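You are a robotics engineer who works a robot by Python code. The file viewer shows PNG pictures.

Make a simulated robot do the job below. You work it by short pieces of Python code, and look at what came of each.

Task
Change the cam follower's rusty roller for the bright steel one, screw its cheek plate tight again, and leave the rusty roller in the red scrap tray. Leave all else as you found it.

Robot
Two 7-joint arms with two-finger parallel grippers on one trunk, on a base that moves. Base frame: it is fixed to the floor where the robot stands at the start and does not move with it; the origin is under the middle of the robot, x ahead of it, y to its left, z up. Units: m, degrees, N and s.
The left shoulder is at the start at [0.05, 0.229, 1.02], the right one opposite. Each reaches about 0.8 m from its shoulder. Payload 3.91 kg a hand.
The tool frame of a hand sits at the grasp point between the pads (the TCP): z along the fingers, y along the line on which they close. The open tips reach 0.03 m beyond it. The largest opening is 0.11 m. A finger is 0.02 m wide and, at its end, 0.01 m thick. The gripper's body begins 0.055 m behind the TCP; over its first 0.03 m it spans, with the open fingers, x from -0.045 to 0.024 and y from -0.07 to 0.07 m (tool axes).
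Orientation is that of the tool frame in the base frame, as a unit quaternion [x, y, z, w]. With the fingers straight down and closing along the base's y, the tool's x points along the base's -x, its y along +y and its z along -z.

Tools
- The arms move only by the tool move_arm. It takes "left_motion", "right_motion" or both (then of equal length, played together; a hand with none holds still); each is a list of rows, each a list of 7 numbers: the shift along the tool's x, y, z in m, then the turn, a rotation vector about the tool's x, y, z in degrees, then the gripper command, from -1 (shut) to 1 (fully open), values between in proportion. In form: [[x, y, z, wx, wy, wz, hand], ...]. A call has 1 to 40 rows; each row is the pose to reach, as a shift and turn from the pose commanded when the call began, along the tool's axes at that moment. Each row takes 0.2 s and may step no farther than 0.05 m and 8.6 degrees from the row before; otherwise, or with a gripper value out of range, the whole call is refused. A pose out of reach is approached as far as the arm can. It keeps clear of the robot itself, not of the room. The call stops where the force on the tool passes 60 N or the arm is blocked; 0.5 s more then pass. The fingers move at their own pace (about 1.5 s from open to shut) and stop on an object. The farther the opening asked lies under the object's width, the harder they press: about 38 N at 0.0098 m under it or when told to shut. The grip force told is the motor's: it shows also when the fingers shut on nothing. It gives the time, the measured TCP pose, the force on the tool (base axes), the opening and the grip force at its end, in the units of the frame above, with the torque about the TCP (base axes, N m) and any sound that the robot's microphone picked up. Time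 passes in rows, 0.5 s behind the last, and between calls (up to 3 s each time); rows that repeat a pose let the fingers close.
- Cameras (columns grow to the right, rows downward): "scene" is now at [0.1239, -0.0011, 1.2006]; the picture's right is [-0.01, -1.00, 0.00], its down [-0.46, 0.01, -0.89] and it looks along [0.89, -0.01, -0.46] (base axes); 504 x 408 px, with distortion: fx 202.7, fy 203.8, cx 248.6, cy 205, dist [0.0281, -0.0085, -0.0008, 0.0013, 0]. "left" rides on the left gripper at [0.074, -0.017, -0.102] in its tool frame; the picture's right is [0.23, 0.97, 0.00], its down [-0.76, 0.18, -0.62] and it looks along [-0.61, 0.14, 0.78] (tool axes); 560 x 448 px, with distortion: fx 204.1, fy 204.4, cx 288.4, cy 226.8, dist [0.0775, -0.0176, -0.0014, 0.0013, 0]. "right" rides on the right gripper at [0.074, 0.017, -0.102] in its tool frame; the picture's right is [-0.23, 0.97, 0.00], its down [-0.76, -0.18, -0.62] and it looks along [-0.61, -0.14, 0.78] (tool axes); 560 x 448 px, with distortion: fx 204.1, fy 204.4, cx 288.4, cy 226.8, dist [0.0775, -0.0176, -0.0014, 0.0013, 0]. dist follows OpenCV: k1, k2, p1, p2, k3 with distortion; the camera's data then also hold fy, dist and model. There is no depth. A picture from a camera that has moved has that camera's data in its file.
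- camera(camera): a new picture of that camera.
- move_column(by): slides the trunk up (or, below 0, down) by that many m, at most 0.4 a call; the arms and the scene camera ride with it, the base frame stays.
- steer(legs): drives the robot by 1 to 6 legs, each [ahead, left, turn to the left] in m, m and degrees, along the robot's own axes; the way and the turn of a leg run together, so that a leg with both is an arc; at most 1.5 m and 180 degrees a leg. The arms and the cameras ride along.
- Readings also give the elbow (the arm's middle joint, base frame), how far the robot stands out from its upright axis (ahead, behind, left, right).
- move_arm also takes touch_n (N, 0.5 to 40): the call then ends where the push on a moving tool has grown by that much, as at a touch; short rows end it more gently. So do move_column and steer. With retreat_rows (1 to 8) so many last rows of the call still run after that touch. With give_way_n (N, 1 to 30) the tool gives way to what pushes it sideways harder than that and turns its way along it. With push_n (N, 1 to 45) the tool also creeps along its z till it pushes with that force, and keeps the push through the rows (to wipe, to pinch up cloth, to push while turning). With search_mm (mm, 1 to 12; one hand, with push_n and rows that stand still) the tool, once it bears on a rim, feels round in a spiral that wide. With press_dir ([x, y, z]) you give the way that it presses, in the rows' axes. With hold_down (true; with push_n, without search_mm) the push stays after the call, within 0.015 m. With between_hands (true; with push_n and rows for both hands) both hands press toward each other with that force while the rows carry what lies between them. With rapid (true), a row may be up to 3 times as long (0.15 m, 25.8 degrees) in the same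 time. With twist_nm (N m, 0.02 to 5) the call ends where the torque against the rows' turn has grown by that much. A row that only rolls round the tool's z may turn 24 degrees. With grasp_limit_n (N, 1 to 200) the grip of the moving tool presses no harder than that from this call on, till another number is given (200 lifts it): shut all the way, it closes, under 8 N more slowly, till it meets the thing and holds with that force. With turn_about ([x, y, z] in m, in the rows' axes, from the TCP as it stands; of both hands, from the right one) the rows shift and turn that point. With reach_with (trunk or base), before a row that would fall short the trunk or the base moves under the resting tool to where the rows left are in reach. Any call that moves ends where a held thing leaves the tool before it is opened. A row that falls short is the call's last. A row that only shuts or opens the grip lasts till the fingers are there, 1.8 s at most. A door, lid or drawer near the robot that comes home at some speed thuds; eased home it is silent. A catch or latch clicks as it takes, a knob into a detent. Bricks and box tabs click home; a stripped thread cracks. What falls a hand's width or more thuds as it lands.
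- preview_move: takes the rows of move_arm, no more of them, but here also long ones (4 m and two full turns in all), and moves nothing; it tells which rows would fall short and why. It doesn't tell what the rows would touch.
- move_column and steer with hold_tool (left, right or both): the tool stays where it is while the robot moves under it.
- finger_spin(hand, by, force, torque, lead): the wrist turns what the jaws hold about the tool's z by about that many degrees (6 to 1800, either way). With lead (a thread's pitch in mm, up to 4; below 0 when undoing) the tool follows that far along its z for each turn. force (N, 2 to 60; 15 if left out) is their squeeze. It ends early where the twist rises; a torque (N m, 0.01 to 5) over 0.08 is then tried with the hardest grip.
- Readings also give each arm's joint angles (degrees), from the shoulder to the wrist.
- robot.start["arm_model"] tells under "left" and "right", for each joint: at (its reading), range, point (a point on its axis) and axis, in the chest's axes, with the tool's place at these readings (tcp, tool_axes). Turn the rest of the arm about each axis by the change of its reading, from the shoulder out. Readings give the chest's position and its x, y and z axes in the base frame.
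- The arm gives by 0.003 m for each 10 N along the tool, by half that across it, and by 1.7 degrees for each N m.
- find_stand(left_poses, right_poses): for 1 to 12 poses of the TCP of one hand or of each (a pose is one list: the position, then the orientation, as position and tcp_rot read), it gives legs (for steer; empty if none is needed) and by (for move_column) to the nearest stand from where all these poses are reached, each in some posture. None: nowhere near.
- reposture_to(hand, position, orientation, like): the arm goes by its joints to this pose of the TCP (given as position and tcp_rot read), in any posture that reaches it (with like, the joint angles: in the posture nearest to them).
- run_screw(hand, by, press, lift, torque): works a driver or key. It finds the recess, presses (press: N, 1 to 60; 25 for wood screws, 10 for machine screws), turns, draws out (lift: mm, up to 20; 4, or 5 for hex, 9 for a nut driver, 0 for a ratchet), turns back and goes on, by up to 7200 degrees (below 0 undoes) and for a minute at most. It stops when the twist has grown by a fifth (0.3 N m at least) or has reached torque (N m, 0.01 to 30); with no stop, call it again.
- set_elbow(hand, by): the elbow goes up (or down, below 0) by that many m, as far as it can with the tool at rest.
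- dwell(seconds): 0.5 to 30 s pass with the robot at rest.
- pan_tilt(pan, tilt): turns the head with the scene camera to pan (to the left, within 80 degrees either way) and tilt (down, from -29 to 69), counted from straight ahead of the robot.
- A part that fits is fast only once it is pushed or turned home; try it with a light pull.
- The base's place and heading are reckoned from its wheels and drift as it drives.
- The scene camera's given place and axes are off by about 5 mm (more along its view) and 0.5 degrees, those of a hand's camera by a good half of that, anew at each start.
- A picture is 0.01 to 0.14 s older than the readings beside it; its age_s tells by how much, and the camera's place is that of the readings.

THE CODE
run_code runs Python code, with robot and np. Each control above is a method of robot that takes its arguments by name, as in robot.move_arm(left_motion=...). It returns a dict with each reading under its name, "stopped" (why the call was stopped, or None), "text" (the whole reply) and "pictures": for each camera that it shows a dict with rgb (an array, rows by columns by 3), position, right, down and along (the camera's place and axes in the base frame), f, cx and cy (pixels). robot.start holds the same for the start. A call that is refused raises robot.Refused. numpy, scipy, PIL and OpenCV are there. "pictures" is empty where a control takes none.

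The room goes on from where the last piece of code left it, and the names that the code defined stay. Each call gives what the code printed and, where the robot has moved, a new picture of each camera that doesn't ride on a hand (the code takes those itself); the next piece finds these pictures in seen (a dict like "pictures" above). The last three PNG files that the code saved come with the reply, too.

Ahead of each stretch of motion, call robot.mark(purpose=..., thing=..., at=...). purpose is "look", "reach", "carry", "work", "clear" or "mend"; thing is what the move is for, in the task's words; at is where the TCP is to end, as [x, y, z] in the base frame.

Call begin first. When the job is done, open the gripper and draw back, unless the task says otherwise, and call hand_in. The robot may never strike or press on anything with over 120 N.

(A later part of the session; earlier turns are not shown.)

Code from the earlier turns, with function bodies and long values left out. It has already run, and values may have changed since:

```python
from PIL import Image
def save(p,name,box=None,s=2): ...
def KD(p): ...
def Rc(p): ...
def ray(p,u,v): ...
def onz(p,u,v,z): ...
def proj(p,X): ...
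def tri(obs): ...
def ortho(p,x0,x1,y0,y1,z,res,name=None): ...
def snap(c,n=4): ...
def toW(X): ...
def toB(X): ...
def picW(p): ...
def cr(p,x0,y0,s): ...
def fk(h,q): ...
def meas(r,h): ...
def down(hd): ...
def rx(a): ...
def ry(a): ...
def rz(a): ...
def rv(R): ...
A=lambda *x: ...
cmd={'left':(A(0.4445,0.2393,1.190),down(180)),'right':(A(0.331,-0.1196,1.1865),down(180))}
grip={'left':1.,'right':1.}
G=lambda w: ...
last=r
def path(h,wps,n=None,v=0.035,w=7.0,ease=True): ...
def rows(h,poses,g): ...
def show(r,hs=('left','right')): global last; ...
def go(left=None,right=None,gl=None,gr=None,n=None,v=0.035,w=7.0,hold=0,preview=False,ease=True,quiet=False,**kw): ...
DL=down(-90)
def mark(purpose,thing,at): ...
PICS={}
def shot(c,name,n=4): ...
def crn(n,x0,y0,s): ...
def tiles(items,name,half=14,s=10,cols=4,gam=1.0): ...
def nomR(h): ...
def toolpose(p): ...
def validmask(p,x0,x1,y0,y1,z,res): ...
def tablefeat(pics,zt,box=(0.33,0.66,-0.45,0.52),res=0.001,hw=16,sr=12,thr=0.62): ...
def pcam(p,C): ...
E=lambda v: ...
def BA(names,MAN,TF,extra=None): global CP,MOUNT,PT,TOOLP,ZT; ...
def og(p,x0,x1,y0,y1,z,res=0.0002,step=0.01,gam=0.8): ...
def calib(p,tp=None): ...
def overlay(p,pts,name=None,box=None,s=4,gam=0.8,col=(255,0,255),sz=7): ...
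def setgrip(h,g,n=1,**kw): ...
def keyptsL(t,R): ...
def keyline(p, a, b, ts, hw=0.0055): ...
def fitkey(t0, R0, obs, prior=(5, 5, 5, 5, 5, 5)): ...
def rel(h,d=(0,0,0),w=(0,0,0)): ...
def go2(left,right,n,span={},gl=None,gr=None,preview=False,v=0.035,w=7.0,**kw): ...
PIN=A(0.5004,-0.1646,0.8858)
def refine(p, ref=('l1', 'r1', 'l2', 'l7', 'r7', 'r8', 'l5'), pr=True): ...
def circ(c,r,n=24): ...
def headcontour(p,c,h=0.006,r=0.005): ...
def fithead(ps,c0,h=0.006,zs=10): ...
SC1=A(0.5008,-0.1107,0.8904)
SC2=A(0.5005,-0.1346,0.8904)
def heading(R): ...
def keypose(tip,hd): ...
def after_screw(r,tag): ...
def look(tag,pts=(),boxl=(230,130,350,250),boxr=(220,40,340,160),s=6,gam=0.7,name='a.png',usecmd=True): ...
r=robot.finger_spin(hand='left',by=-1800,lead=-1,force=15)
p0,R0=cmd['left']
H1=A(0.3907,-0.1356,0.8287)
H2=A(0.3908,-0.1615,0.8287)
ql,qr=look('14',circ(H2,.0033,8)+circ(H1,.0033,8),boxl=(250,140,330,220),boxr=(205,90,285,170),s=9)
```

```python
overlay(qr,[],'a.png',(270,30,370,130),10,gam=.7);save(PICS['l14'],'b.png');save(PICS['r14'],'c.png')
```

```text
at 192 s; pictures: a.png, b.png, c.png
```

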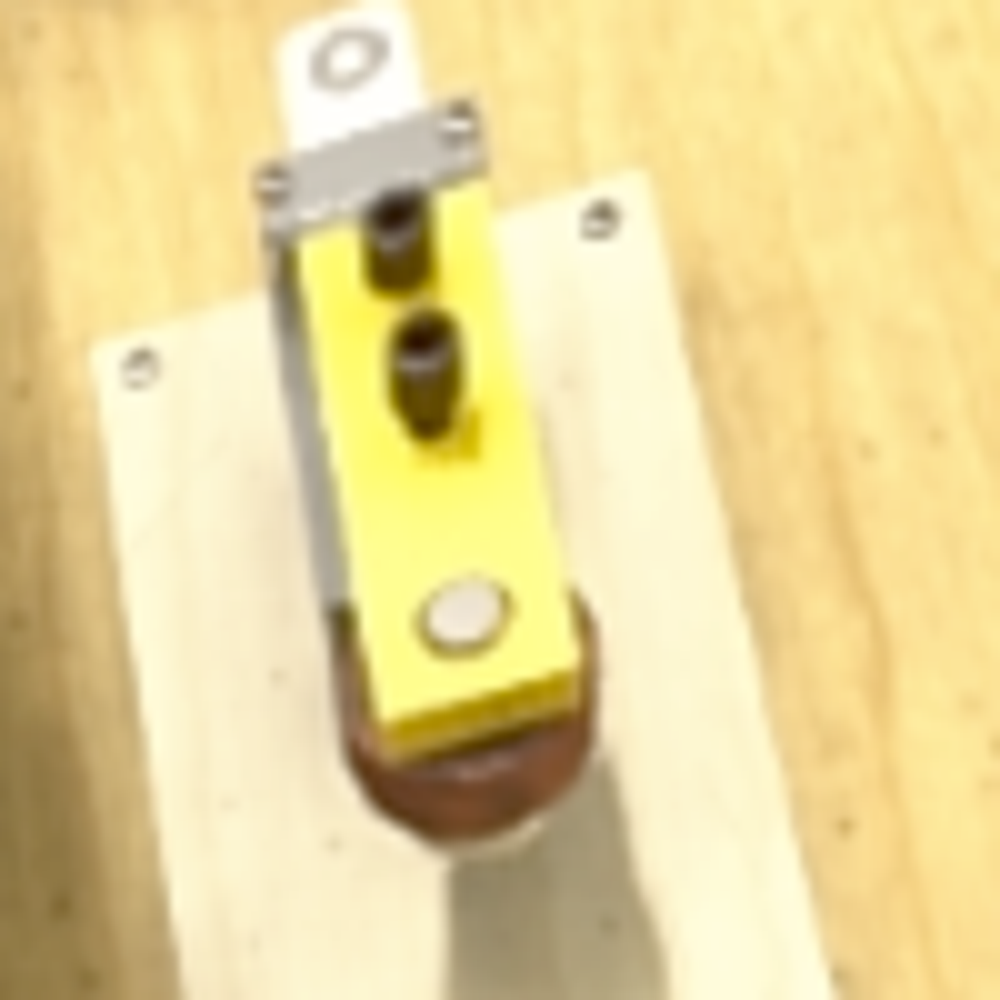

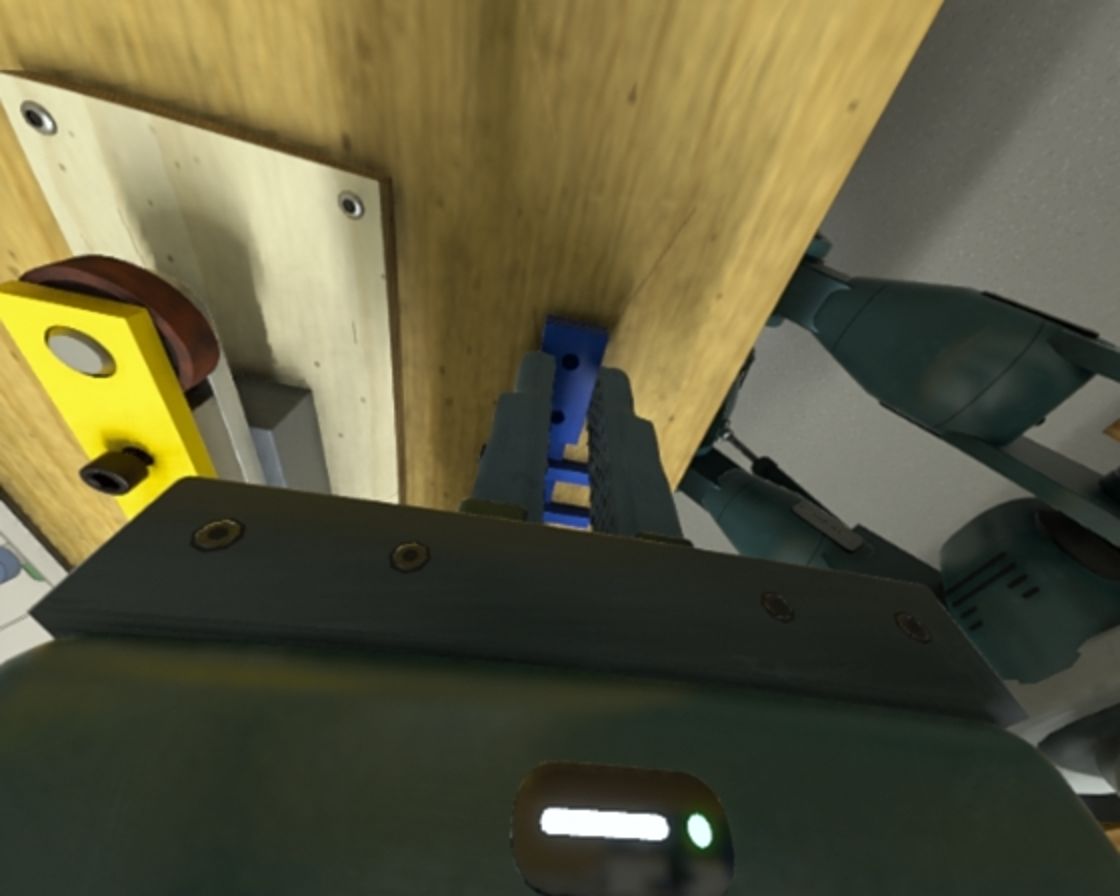

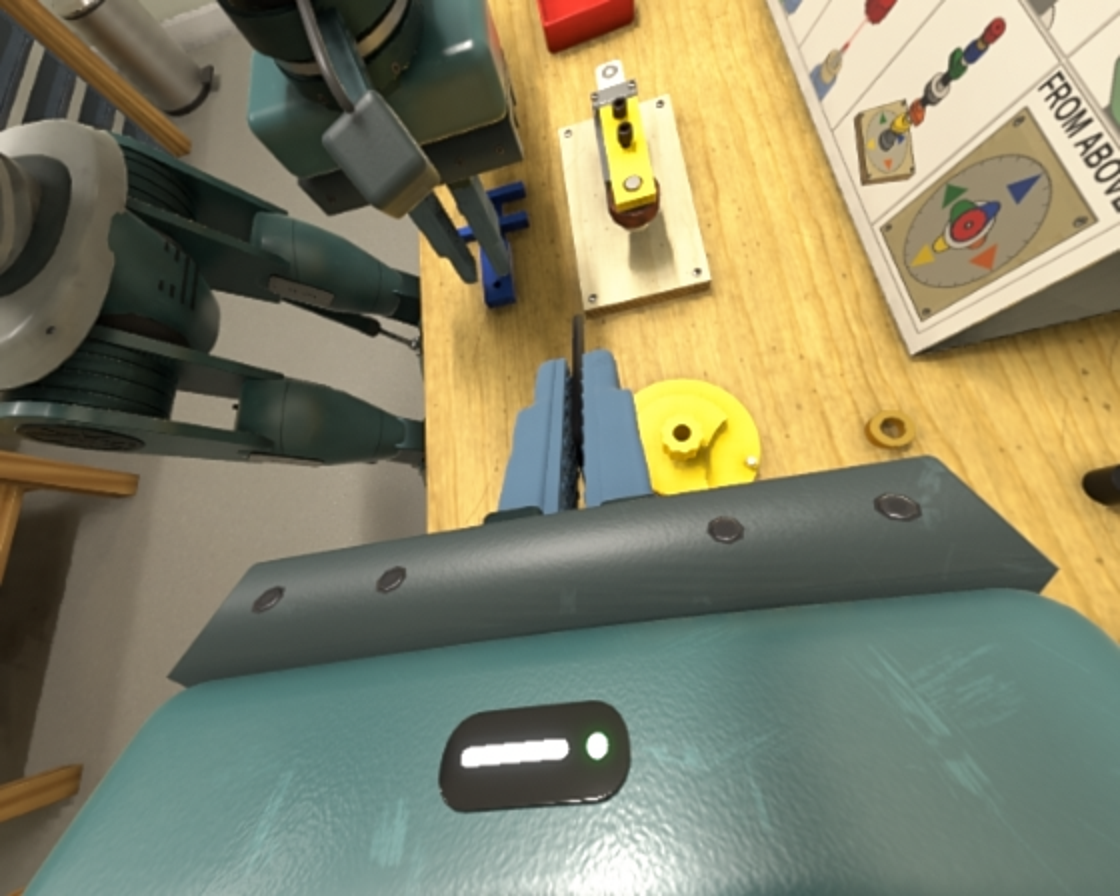

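```python
c=fithead([ql,qr],SC2+A(0,0,.004),h=0.0075)
print(tri([(ql,52.3,239.3),(qr,270+42.5-.5,30+34.3-.5)]))
cmd['left']=ql['tp'];p0,R0=cmd['left']
tg=A(0.5008,-0.1343,0.9195)
mark('mend','cheek plate screw',tg)
go(left=[(p0+A(0.012,0.003,0.04),DL),(A(0.47,-0.14,0.95),DL),(tg+A(0,0,0.018),DL),(tg,DL)],gl=G(0.02),n=10)
ql,qr=look('15',circ(SC1+A(0,0,.0005),.005,8)+circ(SC2+A(0,0,.004),.005,8)+[PIN],boxl=(250,160,330,240),boxr=(270,35,350,115),s=9)
```

```text
head [ 0.5008 -0.1345  0.8942] r 5.02 rms 3.67
(array([ 0.5009, -0.1343,  0.894 ]), [0.0001, 0.0001])
t 194.3 stopped: None | chest [ 0.0001 -0.0003  1.1286]
left cmd [ 0.5008 -0.1343  0.9195] meas-cmd mm [ 1.2 -0.9  0.7] rot [0.05 0.32 0.17] F [-0.6  0.5 -0.4] M [ 0.03 -0.07  0.01] w 0.0201 0.1 q [93.4, -18.2, -102.8, 43.3, -77.4, 83.2, -29.5]
  > left joints allow a turn about the tool's z of: [140.0, -200.0]
refined 25 [ 0.36 -0.66 -0.05 -0.02 -0.08  0.02] med 0.1 tool [ 0.5019 -0.1356  0.9201]
refined 52 [-0.13  0.07 -0.02  0.06  0.06 -0.03] med 0.03 tool [ 0.4614 -0.3448  0.9743]
left true-cmd [ 1.1 -1.3  0.6] [0.04 0.11 0.13] tipcentre [ 0.5019 -0.1356  0.8901]
at 194 s; pictures: scene, a.png
```

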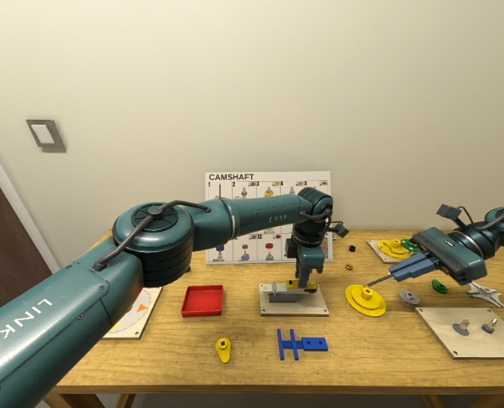

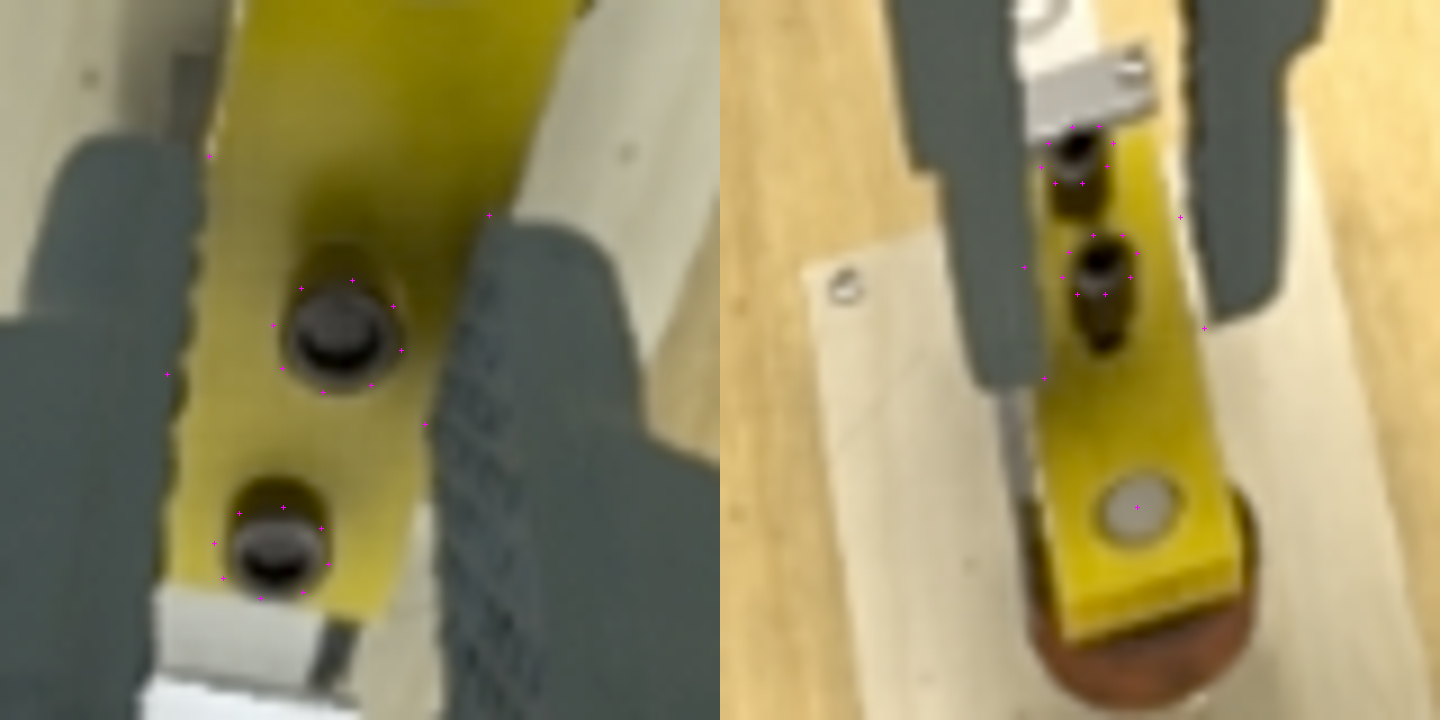

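```python
cmd['left']=ql['tp']
go(left=[(cmd['left'][0]+A(-0.0009,0.0007,-0.0007),cmd['left'][1])],n=1,gl=G(0.014),quiet=True)
setgrip('left',-1,grasp_limit_n=20)
assert 0.007<last['left_gripper_width']<0.011
mark('carry','cheek plate screw',H2+A(0,0,0.034))
p0,R0=cmd['left']
r=go(left=[(p0+A(0,0,0.011),R0)],n=3,touch_n=6,gl=-1)
assert not r['stopped']
go(left=[(p0+A(-0.01,-0.002,0.024),DL),(A(0.44,-0.15,0.935),DL),(H2+A(0.003,0,0.068),DL),(H2+A(0,0,0.047),DL)],n=9,gl=-1)
ql,qr=look('16',circ(H2,.0033,8)+circ(H1,.0033,8),boxl=(250,150,330,230),boxr=(215,105,275,185),s=10,gam=.55)
```

```text
t 195.9 stopped: None | chest [-0.     -0.0004  1.1286]
left cmd [ 0.501  -0.1349  0.9194] meas-cmd mm [ 0.3 -1.4 -0.5] rot [ 0.03  0.37 -0.05] F [-0.6  0.4  0.1] M [ 0.02 -0.02  0.02] w 0.0093 19.6 q [93.3, -18.0, -102.9, 43.9, -77.4, 83.1, -29.2]
  > left joints allow a turn about the tool's z of: [140.0, -200.0]
  (cmd of left is uncertain; planned end [ 0.501  -0.1349  0.9304] )
t 196.9 stopped: stopped in row 3 (left hand): the force on the tool changed by as much as was asked; the commanded pose now lies on the row's line, as far along as the tool got | chest [ 0.     -0.0006  1.1287]
left cmd [ 0.4998 -0.1347  0.9182] meas-cmd mm [0. 0. 0.] rot [0. 0. 0.] F [ 0.3 -2.2 -0.3] M [-0.05 -0.06  0.  ] w 0.0093 20.2 q [93.4, -17.6, -102.8, 44.4, -77.4, 82.9, -29.0]
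  > left joints allow a turn about the tool's z of: [140.0, -200.0]
  > stopped in row 3 (left hand): the force on the tool changed by as much as was asked; the commanded pose now lies on the row's line, as far along as the tool got
Traceback (most recent call last):
  File "code32", line 9, in <module>
    assert not r['stopped']
           ^^^^^^^^^^^^^^^^
AssertionError
at 197 s; pictures: scene
```

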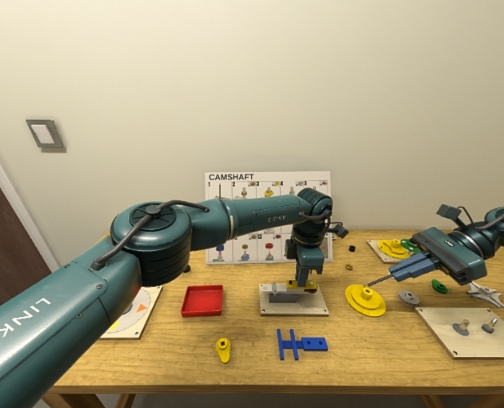

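```python
mark('work','cheek plate screw',A(0.5005,-0.1346,0.925))
r=robot.finger_spin(hand='left',by=-720,lead=-1,force=15)
show(r,['left'])
ql,qr=look('16',[PIN]+[SC2+A(0.007,0,z) for z in (0,.004,.008,.012)],boxl=(250,160,330,240),boxr=(270,25,350,105),s=9,usecmd=False)
```

```text
t 202.7 stopped: it has come off its thread and is still held | chest [-0.     -0.0004  1.1286]
left cmd [ 0.4998 -0.1347  0.9182] meas-cmd mm [1.1 1.6 5.9] rot [  1.22   0.47 179.99] F [-0.1 -0.5  0.1] M [ 0.01 -0.    0.03] w 0.0093 19.8 q [97.5, -18.1, -110.0, 45.2, -68.6, 79.6, 150.1]
  > fingers rolled: -180.0
  > strokes: 2
  > stopped: it has come off its thread and is still held
refined 25 [ 0.86  0.41 -0.96 -0.01 -0.03 -0.05] med 0.04 tool [ 0.5008 -0.1334  0.9238]
refined 52 [-0.15  0.03 -0.09  0.06  0.06 -0.03] med 0.02 tool [ 0.4613 -0.3448  0.9742]
left true-cmd [1.  1.3 5.6] [  1.19   0.49 179.92] tipcentre [ 0.5007 -0.1335  0.8938]
at 203 s; pictures: scene, a.png
```

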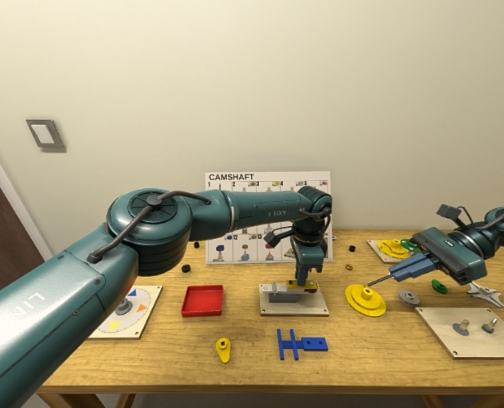

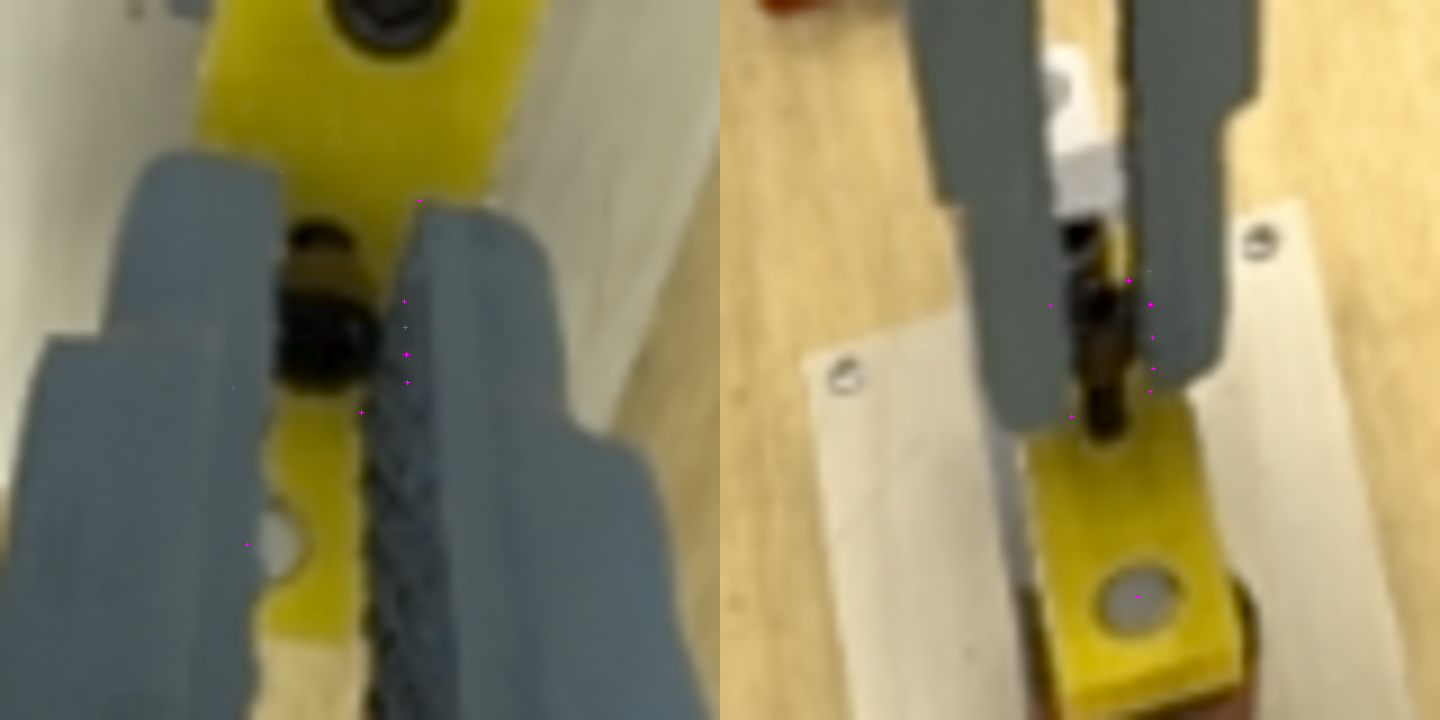

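```python
cmd['left']=ql['tp'];p0,R0=cmd['left'];grip['left']=-1
mark('carry','cheek plate screw',H2+A(0,0,0.034))
go(left=[(p0+A(0,0,0.012),R0),(p0+A(-0.005,0,0.025),down(75)),(A(0.43,-0.152,0.945),down(0)),(H2+A(0,0,0.07),down(-80)),(H2+A(0.0005,0,0.046),DL)],w=7.6,gl=-1,grasp_limit_n=20)
ql,qr=look('17',circ(H2,.0033,8)+circ(H1,.0033,8),boxl=(250,150,330,230),boxr=(215,95,275,175),s=10,gam=.55)
```

```text
t 208.8 stopped: None | chest [ 0.     -0.0003  1.1286]
left cmd [ 0.3913 -0.1615  0.8747] meas-cmd mm [-1.4  2.   2.2] rot [-0.16  0.02  0.17] F [ 0.1 -0.3 -0.1] M [-0.03 -0.   -0.02] w 0.0093 19.8 q [91.0, -15.0, -103.7, 70.9, -84.4, 77.1, -4.8]
  > left joints allow a turn about the tool's z of: [160.0, -180.0]
refined 3 [ 0.07  0.01 -0.82  0.01  0.   -0.  ] med 0.06 tool [ 0.3902 -0.1606  0.8757]
refined 41 [-0.13 -0.06 -0.06  0.07  0.07 -0.03] med 0.02 tool [ 0.4614 -0.3449  0.9743]
left true-cmd [-1.1  0.9  1. ] [-0.07  0.01  0.09] tipcentre [ 0.3902 -0.1607  0.8457]
at 209 s; pictures: scene, a.png
```

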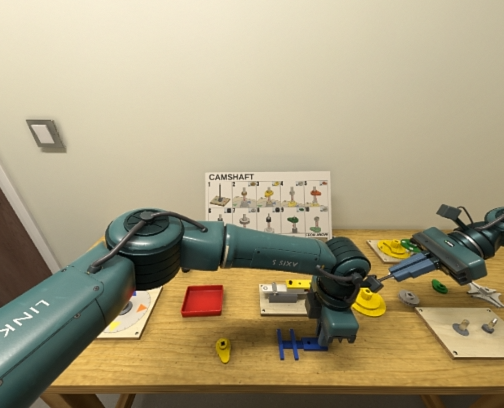

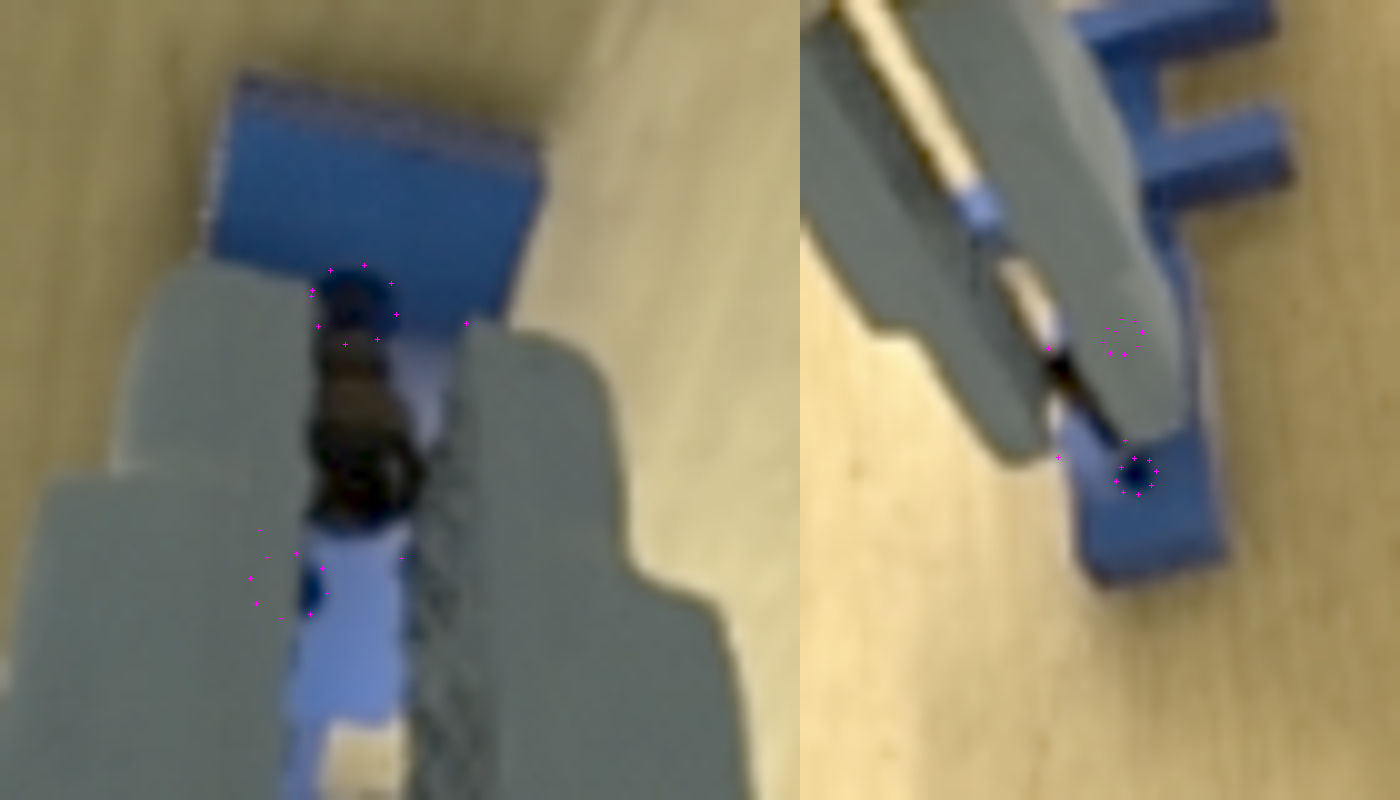

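```python
TL=calib(PICS['l17'],(np.zeros(3),np.eye(3)))
for z in (0.023,0.024,0.025): print('head',onz(TL,285.7,197.7,z))
for z in (0.038,0.040,0.042): print('tip',onz(TL,284.7,180.8,z))
t,R=ql['tp'];print('hole in tool',R.T@(H2-t),R.T@(onz(ql,284.9,180.0,H2[2])-t))
q=dict(TL);pts=circ(A(-.0012,0,.024),.005,16)+circ(A(-.0012,0,.030),.005,16)+circ(A(-.0012,0,.040),.0028,12)
Image.fromarray(np.hstack([overlay(q,pts,None,(270,170,305,210),18,gam=.4,sz=3),overlay(q,[],None,(270,170,305,210),18,gam=.4)])).save('a.png')
```

```text
head [-0.0002  0.0003  0.023 ]
head [-0.0008  0.0004  0.024 ]
head [-0.0013  0.0005  0.025 ]
tip [ 0.0045 -0.0016  0.038 ]
tip [ 0.0035 -0.0014  0.04  ]
tip [ 0.0025 -0.0012  0.042 ]
hole in tool [ 0.0008 -0.0006  0.047 ] [ 0.0008 -0.0007  0.047 ]
at 209 s; pictures: a.png
```

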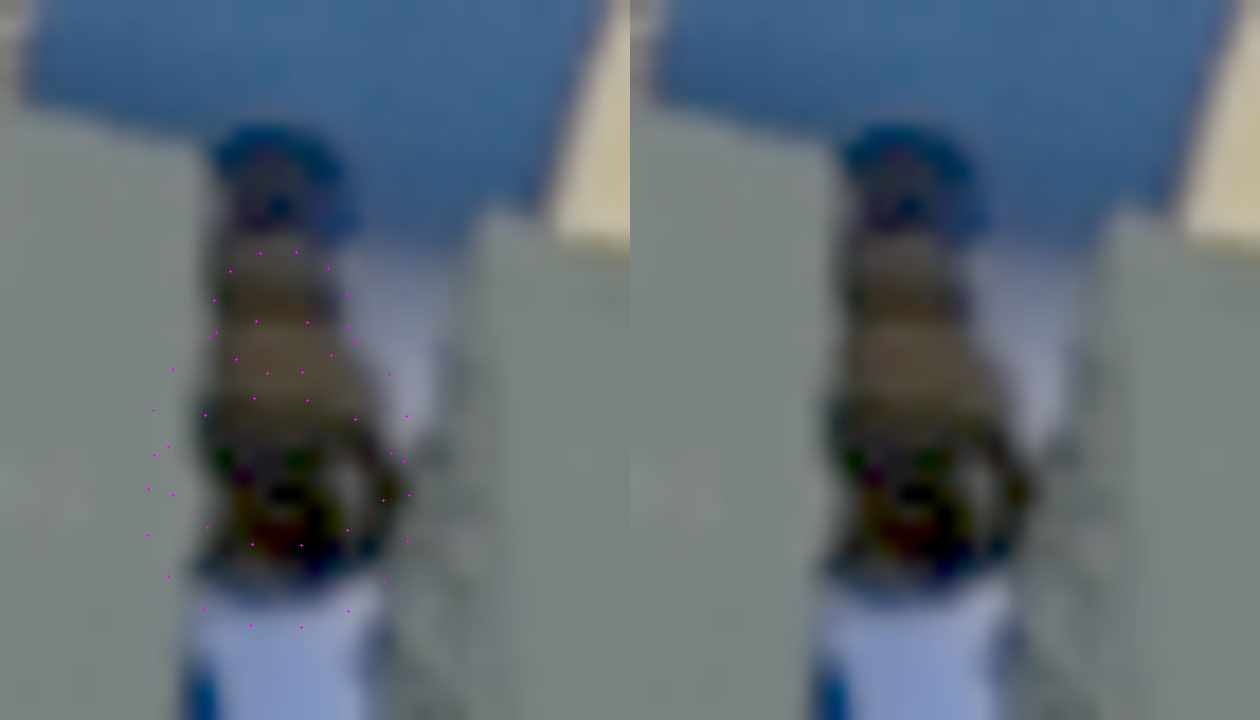

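```python
cmd['left']=ql['tp']
r=go(left=[rel('left',(.001,-.0006,.004)),rel('left',(.001,-.0006,.0155))],n=7,touch_n=3,gl=-1)
ql,qr=look('18',circ(H2,.0033,8)+circ(H1,.0033,8),boxl=(250,150,330,230),boxr=(215,95,275,175),s=10,gam=.55,usecmd=False)
```

```text
(cmd of left is uncertain; planned end [ 0.3908 -0.1617  0.8602] )
t 210.6 stopped: stopped in row 7 (left hand): the force on the tool changed by as much as was asked; the commanded pose now lies on the row's line, as far along as the tool got | chest [-0.     -0.0004  1.1285]
left cmd [ 0.3913 -0.1613  0.865 ] meas-cmd mm [0. 0. 0.] rot [0. 0. 0.] F [-1.5  0.3 -0.1] M [-0.03  0.01  0.02] w 0.0093 20.1 q [89.7, -15.7, -104.6, 69.4, -85.0, 76.3, -5.3]
  > left joints allow a turn about the tool's z of: [160.0, -180.0]
  > stopped in row 7 (left hand): the force on the tool changed by as much as was asked; the commanded pose now lies on the row's line, as far along as the tool got
refined 3 [ 0.49 -1.52 -0.99 -0.01 -0.   -0.09] med 0.05 tool [ 0.3915 -0.1628  0.8646]
refined 41 [-0.13 -0.06 -0.02  0.06  0.09 -0.03] med 0.02 tool [ 0.4613 -0.3449  0.9742]
left true-cmd [ 0.2 -1.5 -0.4] [ 0.01  0.02 -0.07] tipcentre [ 0.3916 -0.1628  0.8346]
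at 211 s; pictures: scene, a.png
```

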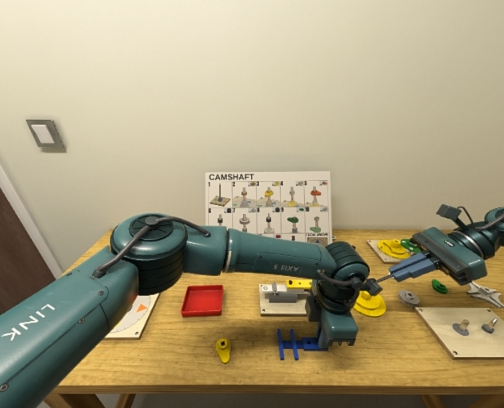

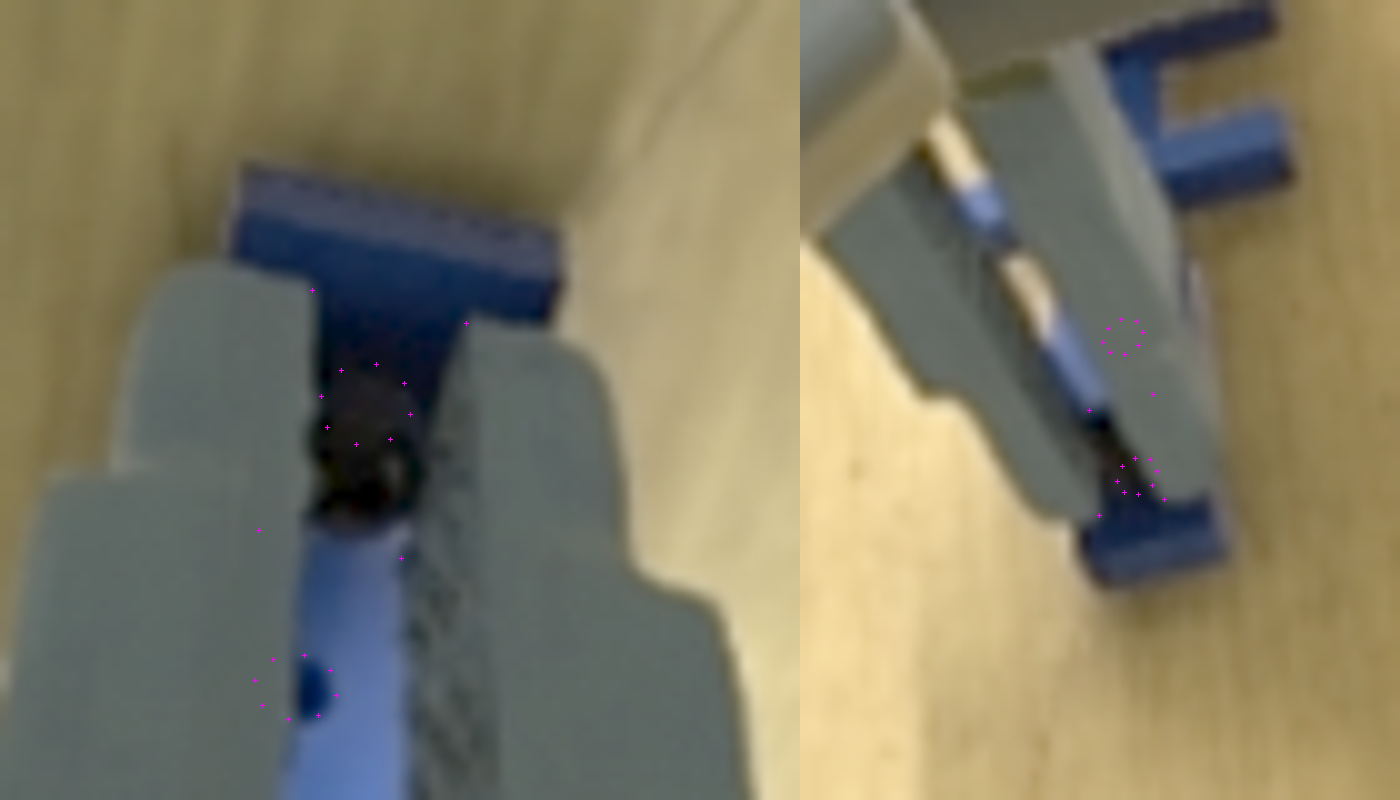

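```python
cmd['left']=ql['tp'];p0,R0=cmd['left']
mark('clear','cheek plate screw',p0+A(0,0,0.03))
setgrip('left',G(0.02))
tg=A(0.5007,-0.1107,0.927)
mark('reach','cheek plate screw',A(0.5007,-0.1107,0.9163))
go(left=[(p0+A(0,0,0.03),R0),(p0+A(0.02,0.008,0.07),down(-108)),(A(0.48,-0.117,0.955),down(-160)),(tg+A(0,0,0.012),down(-180)),(tg,down(-180))],w=7.6)
ql,qr=look('19',circ(SC1+A(0,0,.0005),.005,8)+[PIN,H2],boxl=(240,150,340,250),boxr=(225,35,345,165),s=6)
```

```text
t 211.2 stopped: None | chest [-0.     -0.0004  1.1286]
left cmd [ 0.3915 -0.1628  0.8646] meas-cmd mm [0.8 1.3 0.1] rot [-0.01 -0.02  0.07] F [ 0.  -0.2 -0.4] M [-0.02 -0.03 -0.02] w 0.0202 0.1 q [89.7, -15.7, -104.6, 69.1, -85.0, 76.3, -5.5]
  > left joints allow a turn about the tool's z of: [160.0, -180.0]
t 214.8 stopped: None | chest [ 0.     -0.0005  1.1286]
left cmd [ 0.5007 -0.1107  0.927 ] meas-cmd mm [ 0.1 -1.8 -1.9] rot [ 0.37  0.18 -0.4 ] F [ 0.2 -0.3  0.7] M [-0.01  0.    0.  ] w 0.0202 0.0 q [91.8, -12.0, -96.7, 51.6, -84.3, 85.9, -117.1]
  > left joints allow a turn about the tool's z of: [50.0, -290.0]
refined 56 [ 0.54 -0.16 -0.84  0.03 -0.01 -0.13] med 0.04 tool [ 0.5012 -0.1124  0.9258]
refined 55 [-0.06  0.08 -0.08  0.05  0.07 -0.03] med 0.03 tool [ 0.4614 -0.3448  0.9742]
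left true-cmd [ 0.5 -1.7 -1.2] [ 0.3   0.05 -0.42] tipcentre [ 0.5011 -0.1123  0.8958]
Traceback (most recent call last):
  File "code37", line 8, in <module>
    ql,qr=look('19',circ(SC1+A(0,0,.0005),.005,8)+[PIN,H2],boxl=(240,150,340,250),boxr=(225,35,345,165),s=6)
          ~~~~^^^^^^^^^^^^^^^^^^^^^^^^^^^^^^^^^^^^^^^^^^^^^^^^^^^^^^^^^^^^^^^^^^^^^^^^^^^^^^^^^^^^^^^^^^^^^^
  File "code26", line 17, in look
    Image.fromarray(np.hstack([overlay(ql,kp,None,boxl,s,gam,sz=5),overlay(qr,kp,None,boxr,s,gam,sz=5)])).save(name)
                    ~~~~~~~~~^^^^^^^^^^^^^^^^^^^^^^^^^^^^^^^^^^^^^^^^^^^^^^^^^^^^^^^^^^^^^^^^^^^^^^^^^^^
ValueError: all the input array dimensions except for the concatenation axis must match exactly, but along dimension 0, the array at index 0 has size 600 and the array at index 1 has size 780
at 215 s; pictures: scene
```

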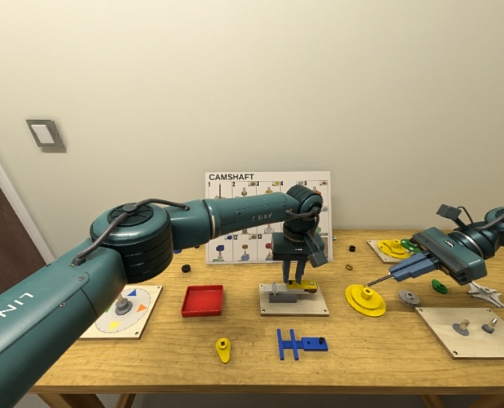

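```python
def hs(ims):
    H=max(i.shape[0] for i in ims);return np.hstack([np.pad(i,((0,H-i.shape[0]),(0,0),(0,0))) for i in ims])
def look(tag,pts=(),boxl=(230,130,350,250),boxr=(220,40,340,160),s=6,gam=0.7,name='a.png',usecmd=True):
    l=shot('left','l'+tag);rr=shot('right','r'+tag)
    if not usecmd: l['cmd']=None
    ql=refine(l);qr=refine(rr,pr=False)
    t,R=ql['tp'];w_=last['left_gripper_width']/2+.0006
    print('left true-cmd',((t-cmd['left'][0])*1e3).round(1),rv(R@cmd['left'][1].T).round(2),'tipcentre',t+R@A(0,0,.03))
    kp=list(pts)+[t+R@A(a*.0095,b*w_,.0295) for a in(-1,1) for b in (-1,1)]
    Image.fromarray(hs([overlay(ql,kp,None,boxl,s,gam,sz=5),overlay(qr,kp,None,boxr,s,gam,sz=5)])).save(name)
    Q['l'+tag]=ql;Q['r'+tag]=qr
    return ql,qr
Q={}
ql,qr=look('19',circ(SC1+A(0,0,.0005),.005,8)+[PIN,H2,H2+A(0,0,.01)],boxl=(240,150,340,250),boxr=(225,35,345,165),s=6)
overlay(ql,[H2,H2+A(0,0,.01)],'b.png',(0,0,560,260),2);
```

```text
refined 56 [ 0.54 -0.15 -0.84  0.03 -0.02 -0.13] med 0.04 tool [ 0.5012 -0.1124  0.9258]
left true-cmd [ 0.5 -1.7 -1.2] [ 0.29  0.05 -0.42] tipcentre [ 0.5011 -0.1123  0.8958]
at 215 s; pictures: a.png, b.png
```

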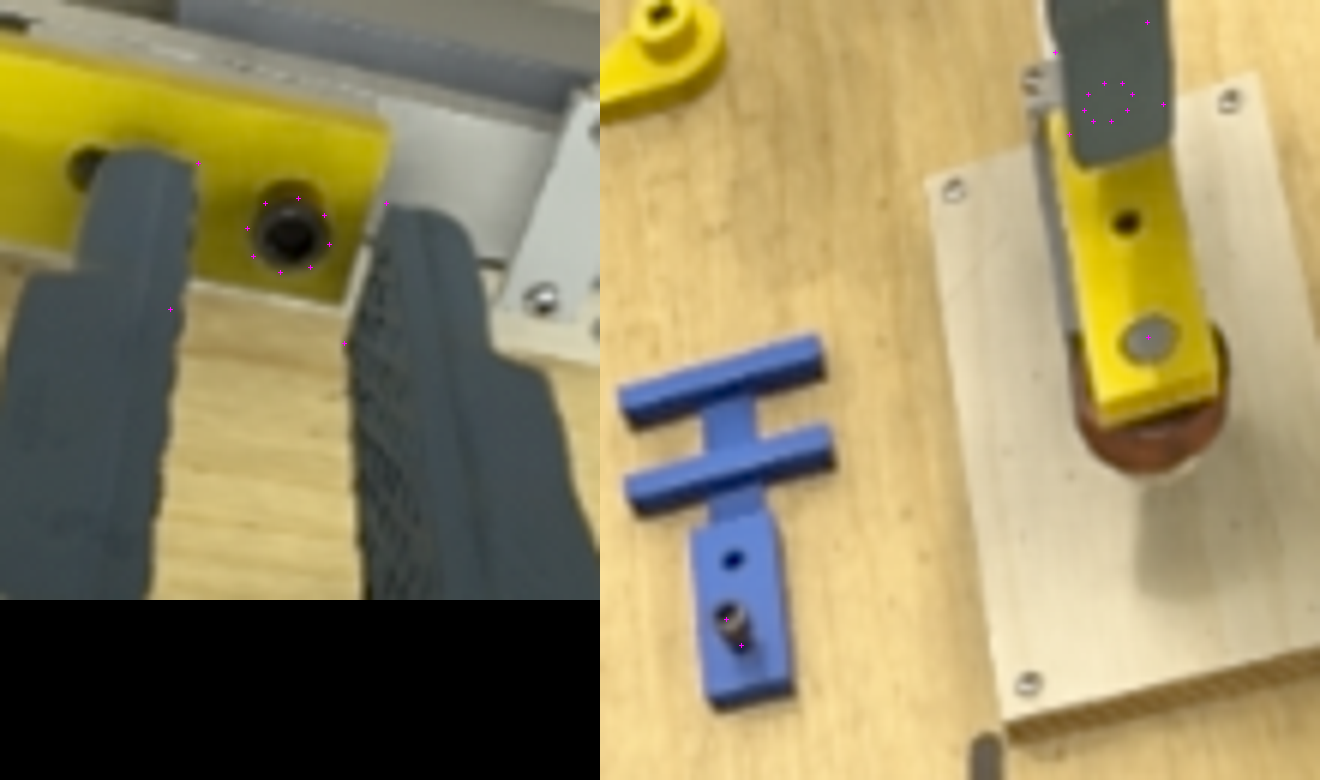

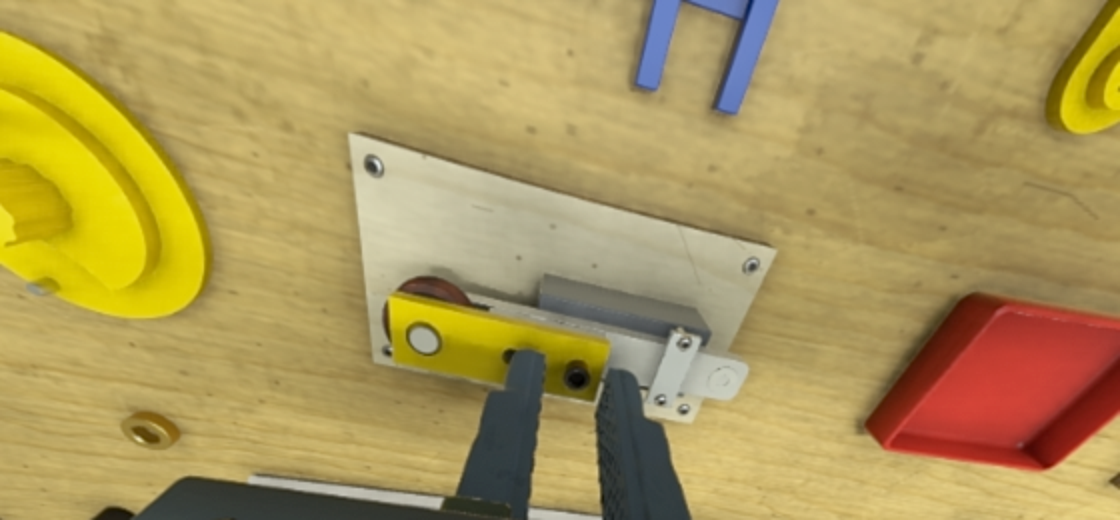

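```python
cmd['left']=ql['tp']
go(left=[(A(0.5006,-0.1110,0.9168),down(-180))],n=2,gl=G(0.016))
ql,qr=look('20',circ(SC1+A(0,0,.0005),.005,8)+[PIN],boxl=(240,150,340,250),boxr=(270,25,350,105),s=7,name='b.png')
e=ql['tp'][0]-A(0.5006,-0.1107,0.9165);print(e)
if np.abs(e).max()<0.0012:
    mark('work','cheek plate screw',A(0.5006,-0.1107,0.926))
    r=robot.finger_spin(hand='left',by=-1800,lead=-1,force=15)
    show(r,['left'])
    grip['left']=-1 if r['left_gripper_width']<0.011 else G(r['left_gripper_width'])
    ql,qr=look('21',[PIN],boxl=(250,160,330,240),boxr=(270,15,350,95),s=9,usecmd=False)
```

```text
t 215.6 stopped: None | chest [-0.     -0.0004  1.1286]
left cmd [ 0.5006 -0.111   0.9168] meas-cmd mm [0.3 1.  0.8] rot [-0.1   0.13  0.05] F [ 0.2 -0.6 -0.2] M [-0.04 -0.06  0.  ] w 0.016 0.1 q [91.0, -10.9, -97.0, 53.3, -84.8, 84.7, -116.0]
  > left joints allow a turn about the tool's z of: [50.0, -290.0]
refined 55 [-0.38  0.58 -0.4  -0.13 -0.03  0.03] med 0.05 tool [ 0.5001 -0.1095  0.9172]
left true-cmd [-0.5  1.5  0.4] [-0.18  0.04  0.11] tipcentre [ 0.5001 -0.1096  0.8872]
[-0.0005  0.0012  0.0007]
t 259.9 stopped: it has come off its thread and is still held | chest [-0.     -0.0004  1.1286]
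left cmd [ 0.5006 -0.111   0.9168] meas-cmd mm [-0.2  1.   6.8] rot [ -0.86   0.25 -88.52] F [ 0.5 -0.   0.1] M [ 0.04 -0.    0.01] w 0.0088 19.3 q [92.3, -11.2, -97.9, 52.5, -82.4, 84.7, 154.6]
  > fingers rolled: -1350.0
  > strokes: 8
  > stopped: it has come off its thread and is still held
refined 23 [ 0.66 -0.22  0.1  -0.07 -0.17 -0.02] med 0.03 tool [ 0.5012 -0.11    0.9244]
left true-cmd [0.6 1.  7.6] [ -0.75   0.02 -88.49] tipcentre [ 0.5009 -0.1102  0.8944]
at 260 s; pictures: scene, b.png, a.png
```

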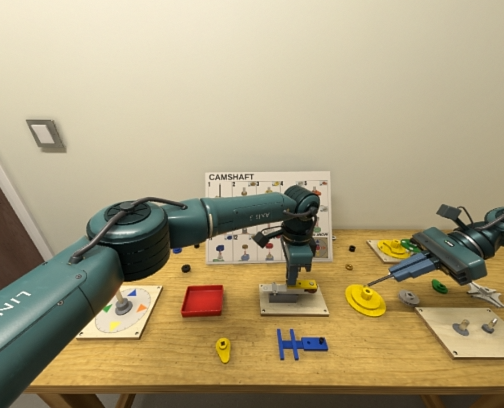

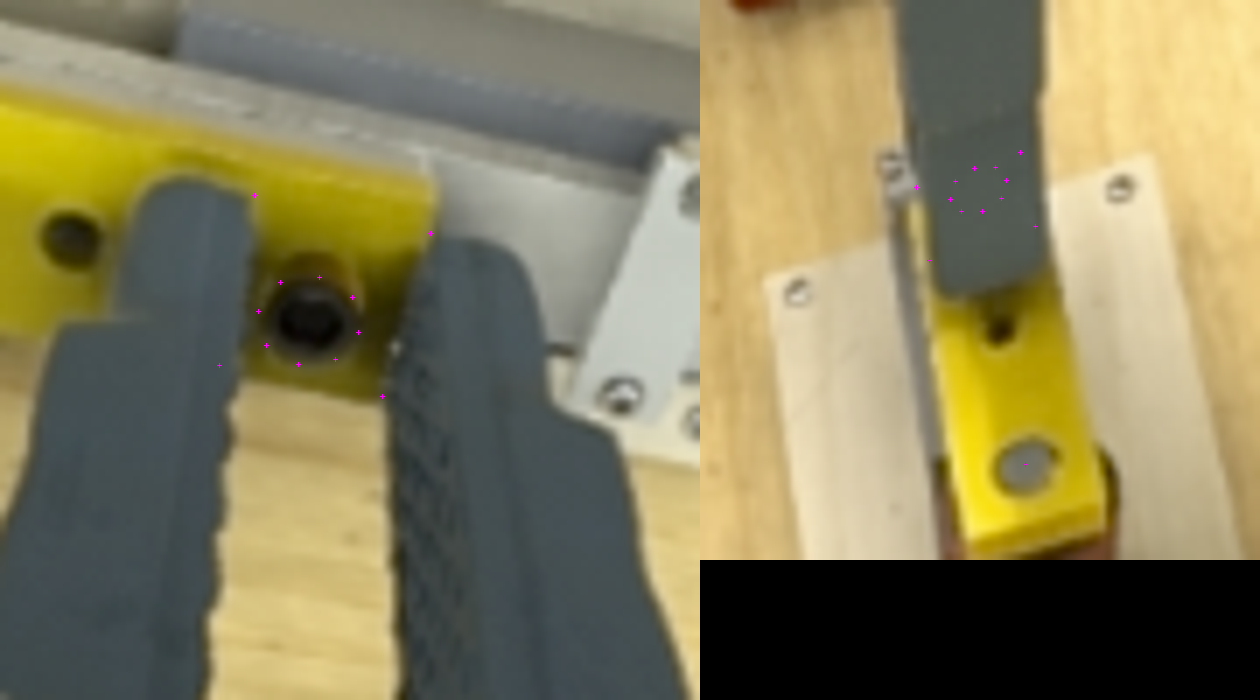

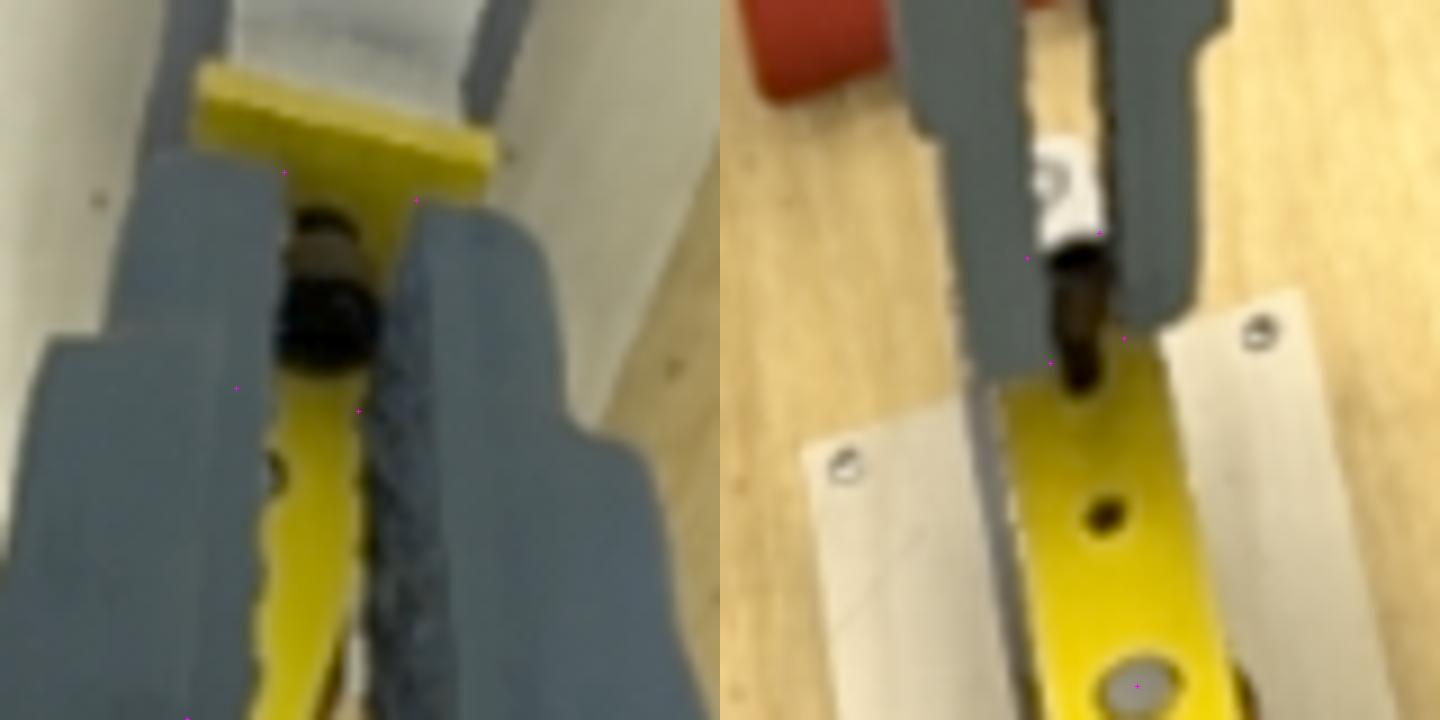

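```python
cmd['left']=ql['tp'];p0,R0=cmd['left'];grip['left']=-1
mark('carry','cheek plate screw',H1+A(0,0,0.036))
go(left=[(p0+A(0,0,0.014),R0),(p0+A(-0.005,0,0.027),down(75)),(A(0.43,-0.127,0.945),down(0)),(H1+A(0,0,0.07),down(-80)),(H1+A(0.001,-0.001,0.046),DL)],w=7.6,gl=-1,grasp_limit_n=20)
ql,qr=look('22',circ(H2,.0033,8)+circ(H1,.0033,8),boxl=(250,130,330,220),boxr=(215,35,345,175),s=7,gam=.55)
t,R=ql['tp'];print('hole in tool',R.T@(H1-t))
def screwview(tag,x=0,zt=0.025,name='b.png'):
    q=calib(PICS['l'+tag],(np.zeros(3),np.eye(3)));pts=circ(A(x,0,zt),.005,16)+circ(A(x,0,zt+.016),.0028,12)
    Image.fromarray(np.hstack([overlay(q,pts,None,(270,170,305,210),18,gam=.45,sz=3),overlay(q,[],None,(270,170,305,210),18,gam=.45)])).save(name)
screwview('22',-0.0005,0.0255)
```

```text
t 266.0 stopped: None | chest [-0.     -0.0004  1.1286]
left cmd [ 0.3917 -0.1366  0.8747] meas-cmd mm [-0.9 -0.   1.1] rot [-0.09 -0.07  0.08] F [ 0.1 -0.3 -0.5] M [0.02 0.03 0.02] w 0.0088 18.4 q [87.1, -9.6, -98.9, 76.3, -90.8, 81.2, -3.8]
  > left joints allow a turn about the tool's z of: [160.0, -170.0]
few features
left true-cmd [-0.1 -0.4  0.7] [-0.02 -0.04  0.02] tipcentre [ 0.3916 -0.137   0.8454]
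hole in tool [-0.0014  0.0009  0.0467]
at 266 s; pictures: scene, a.png, b.png
```

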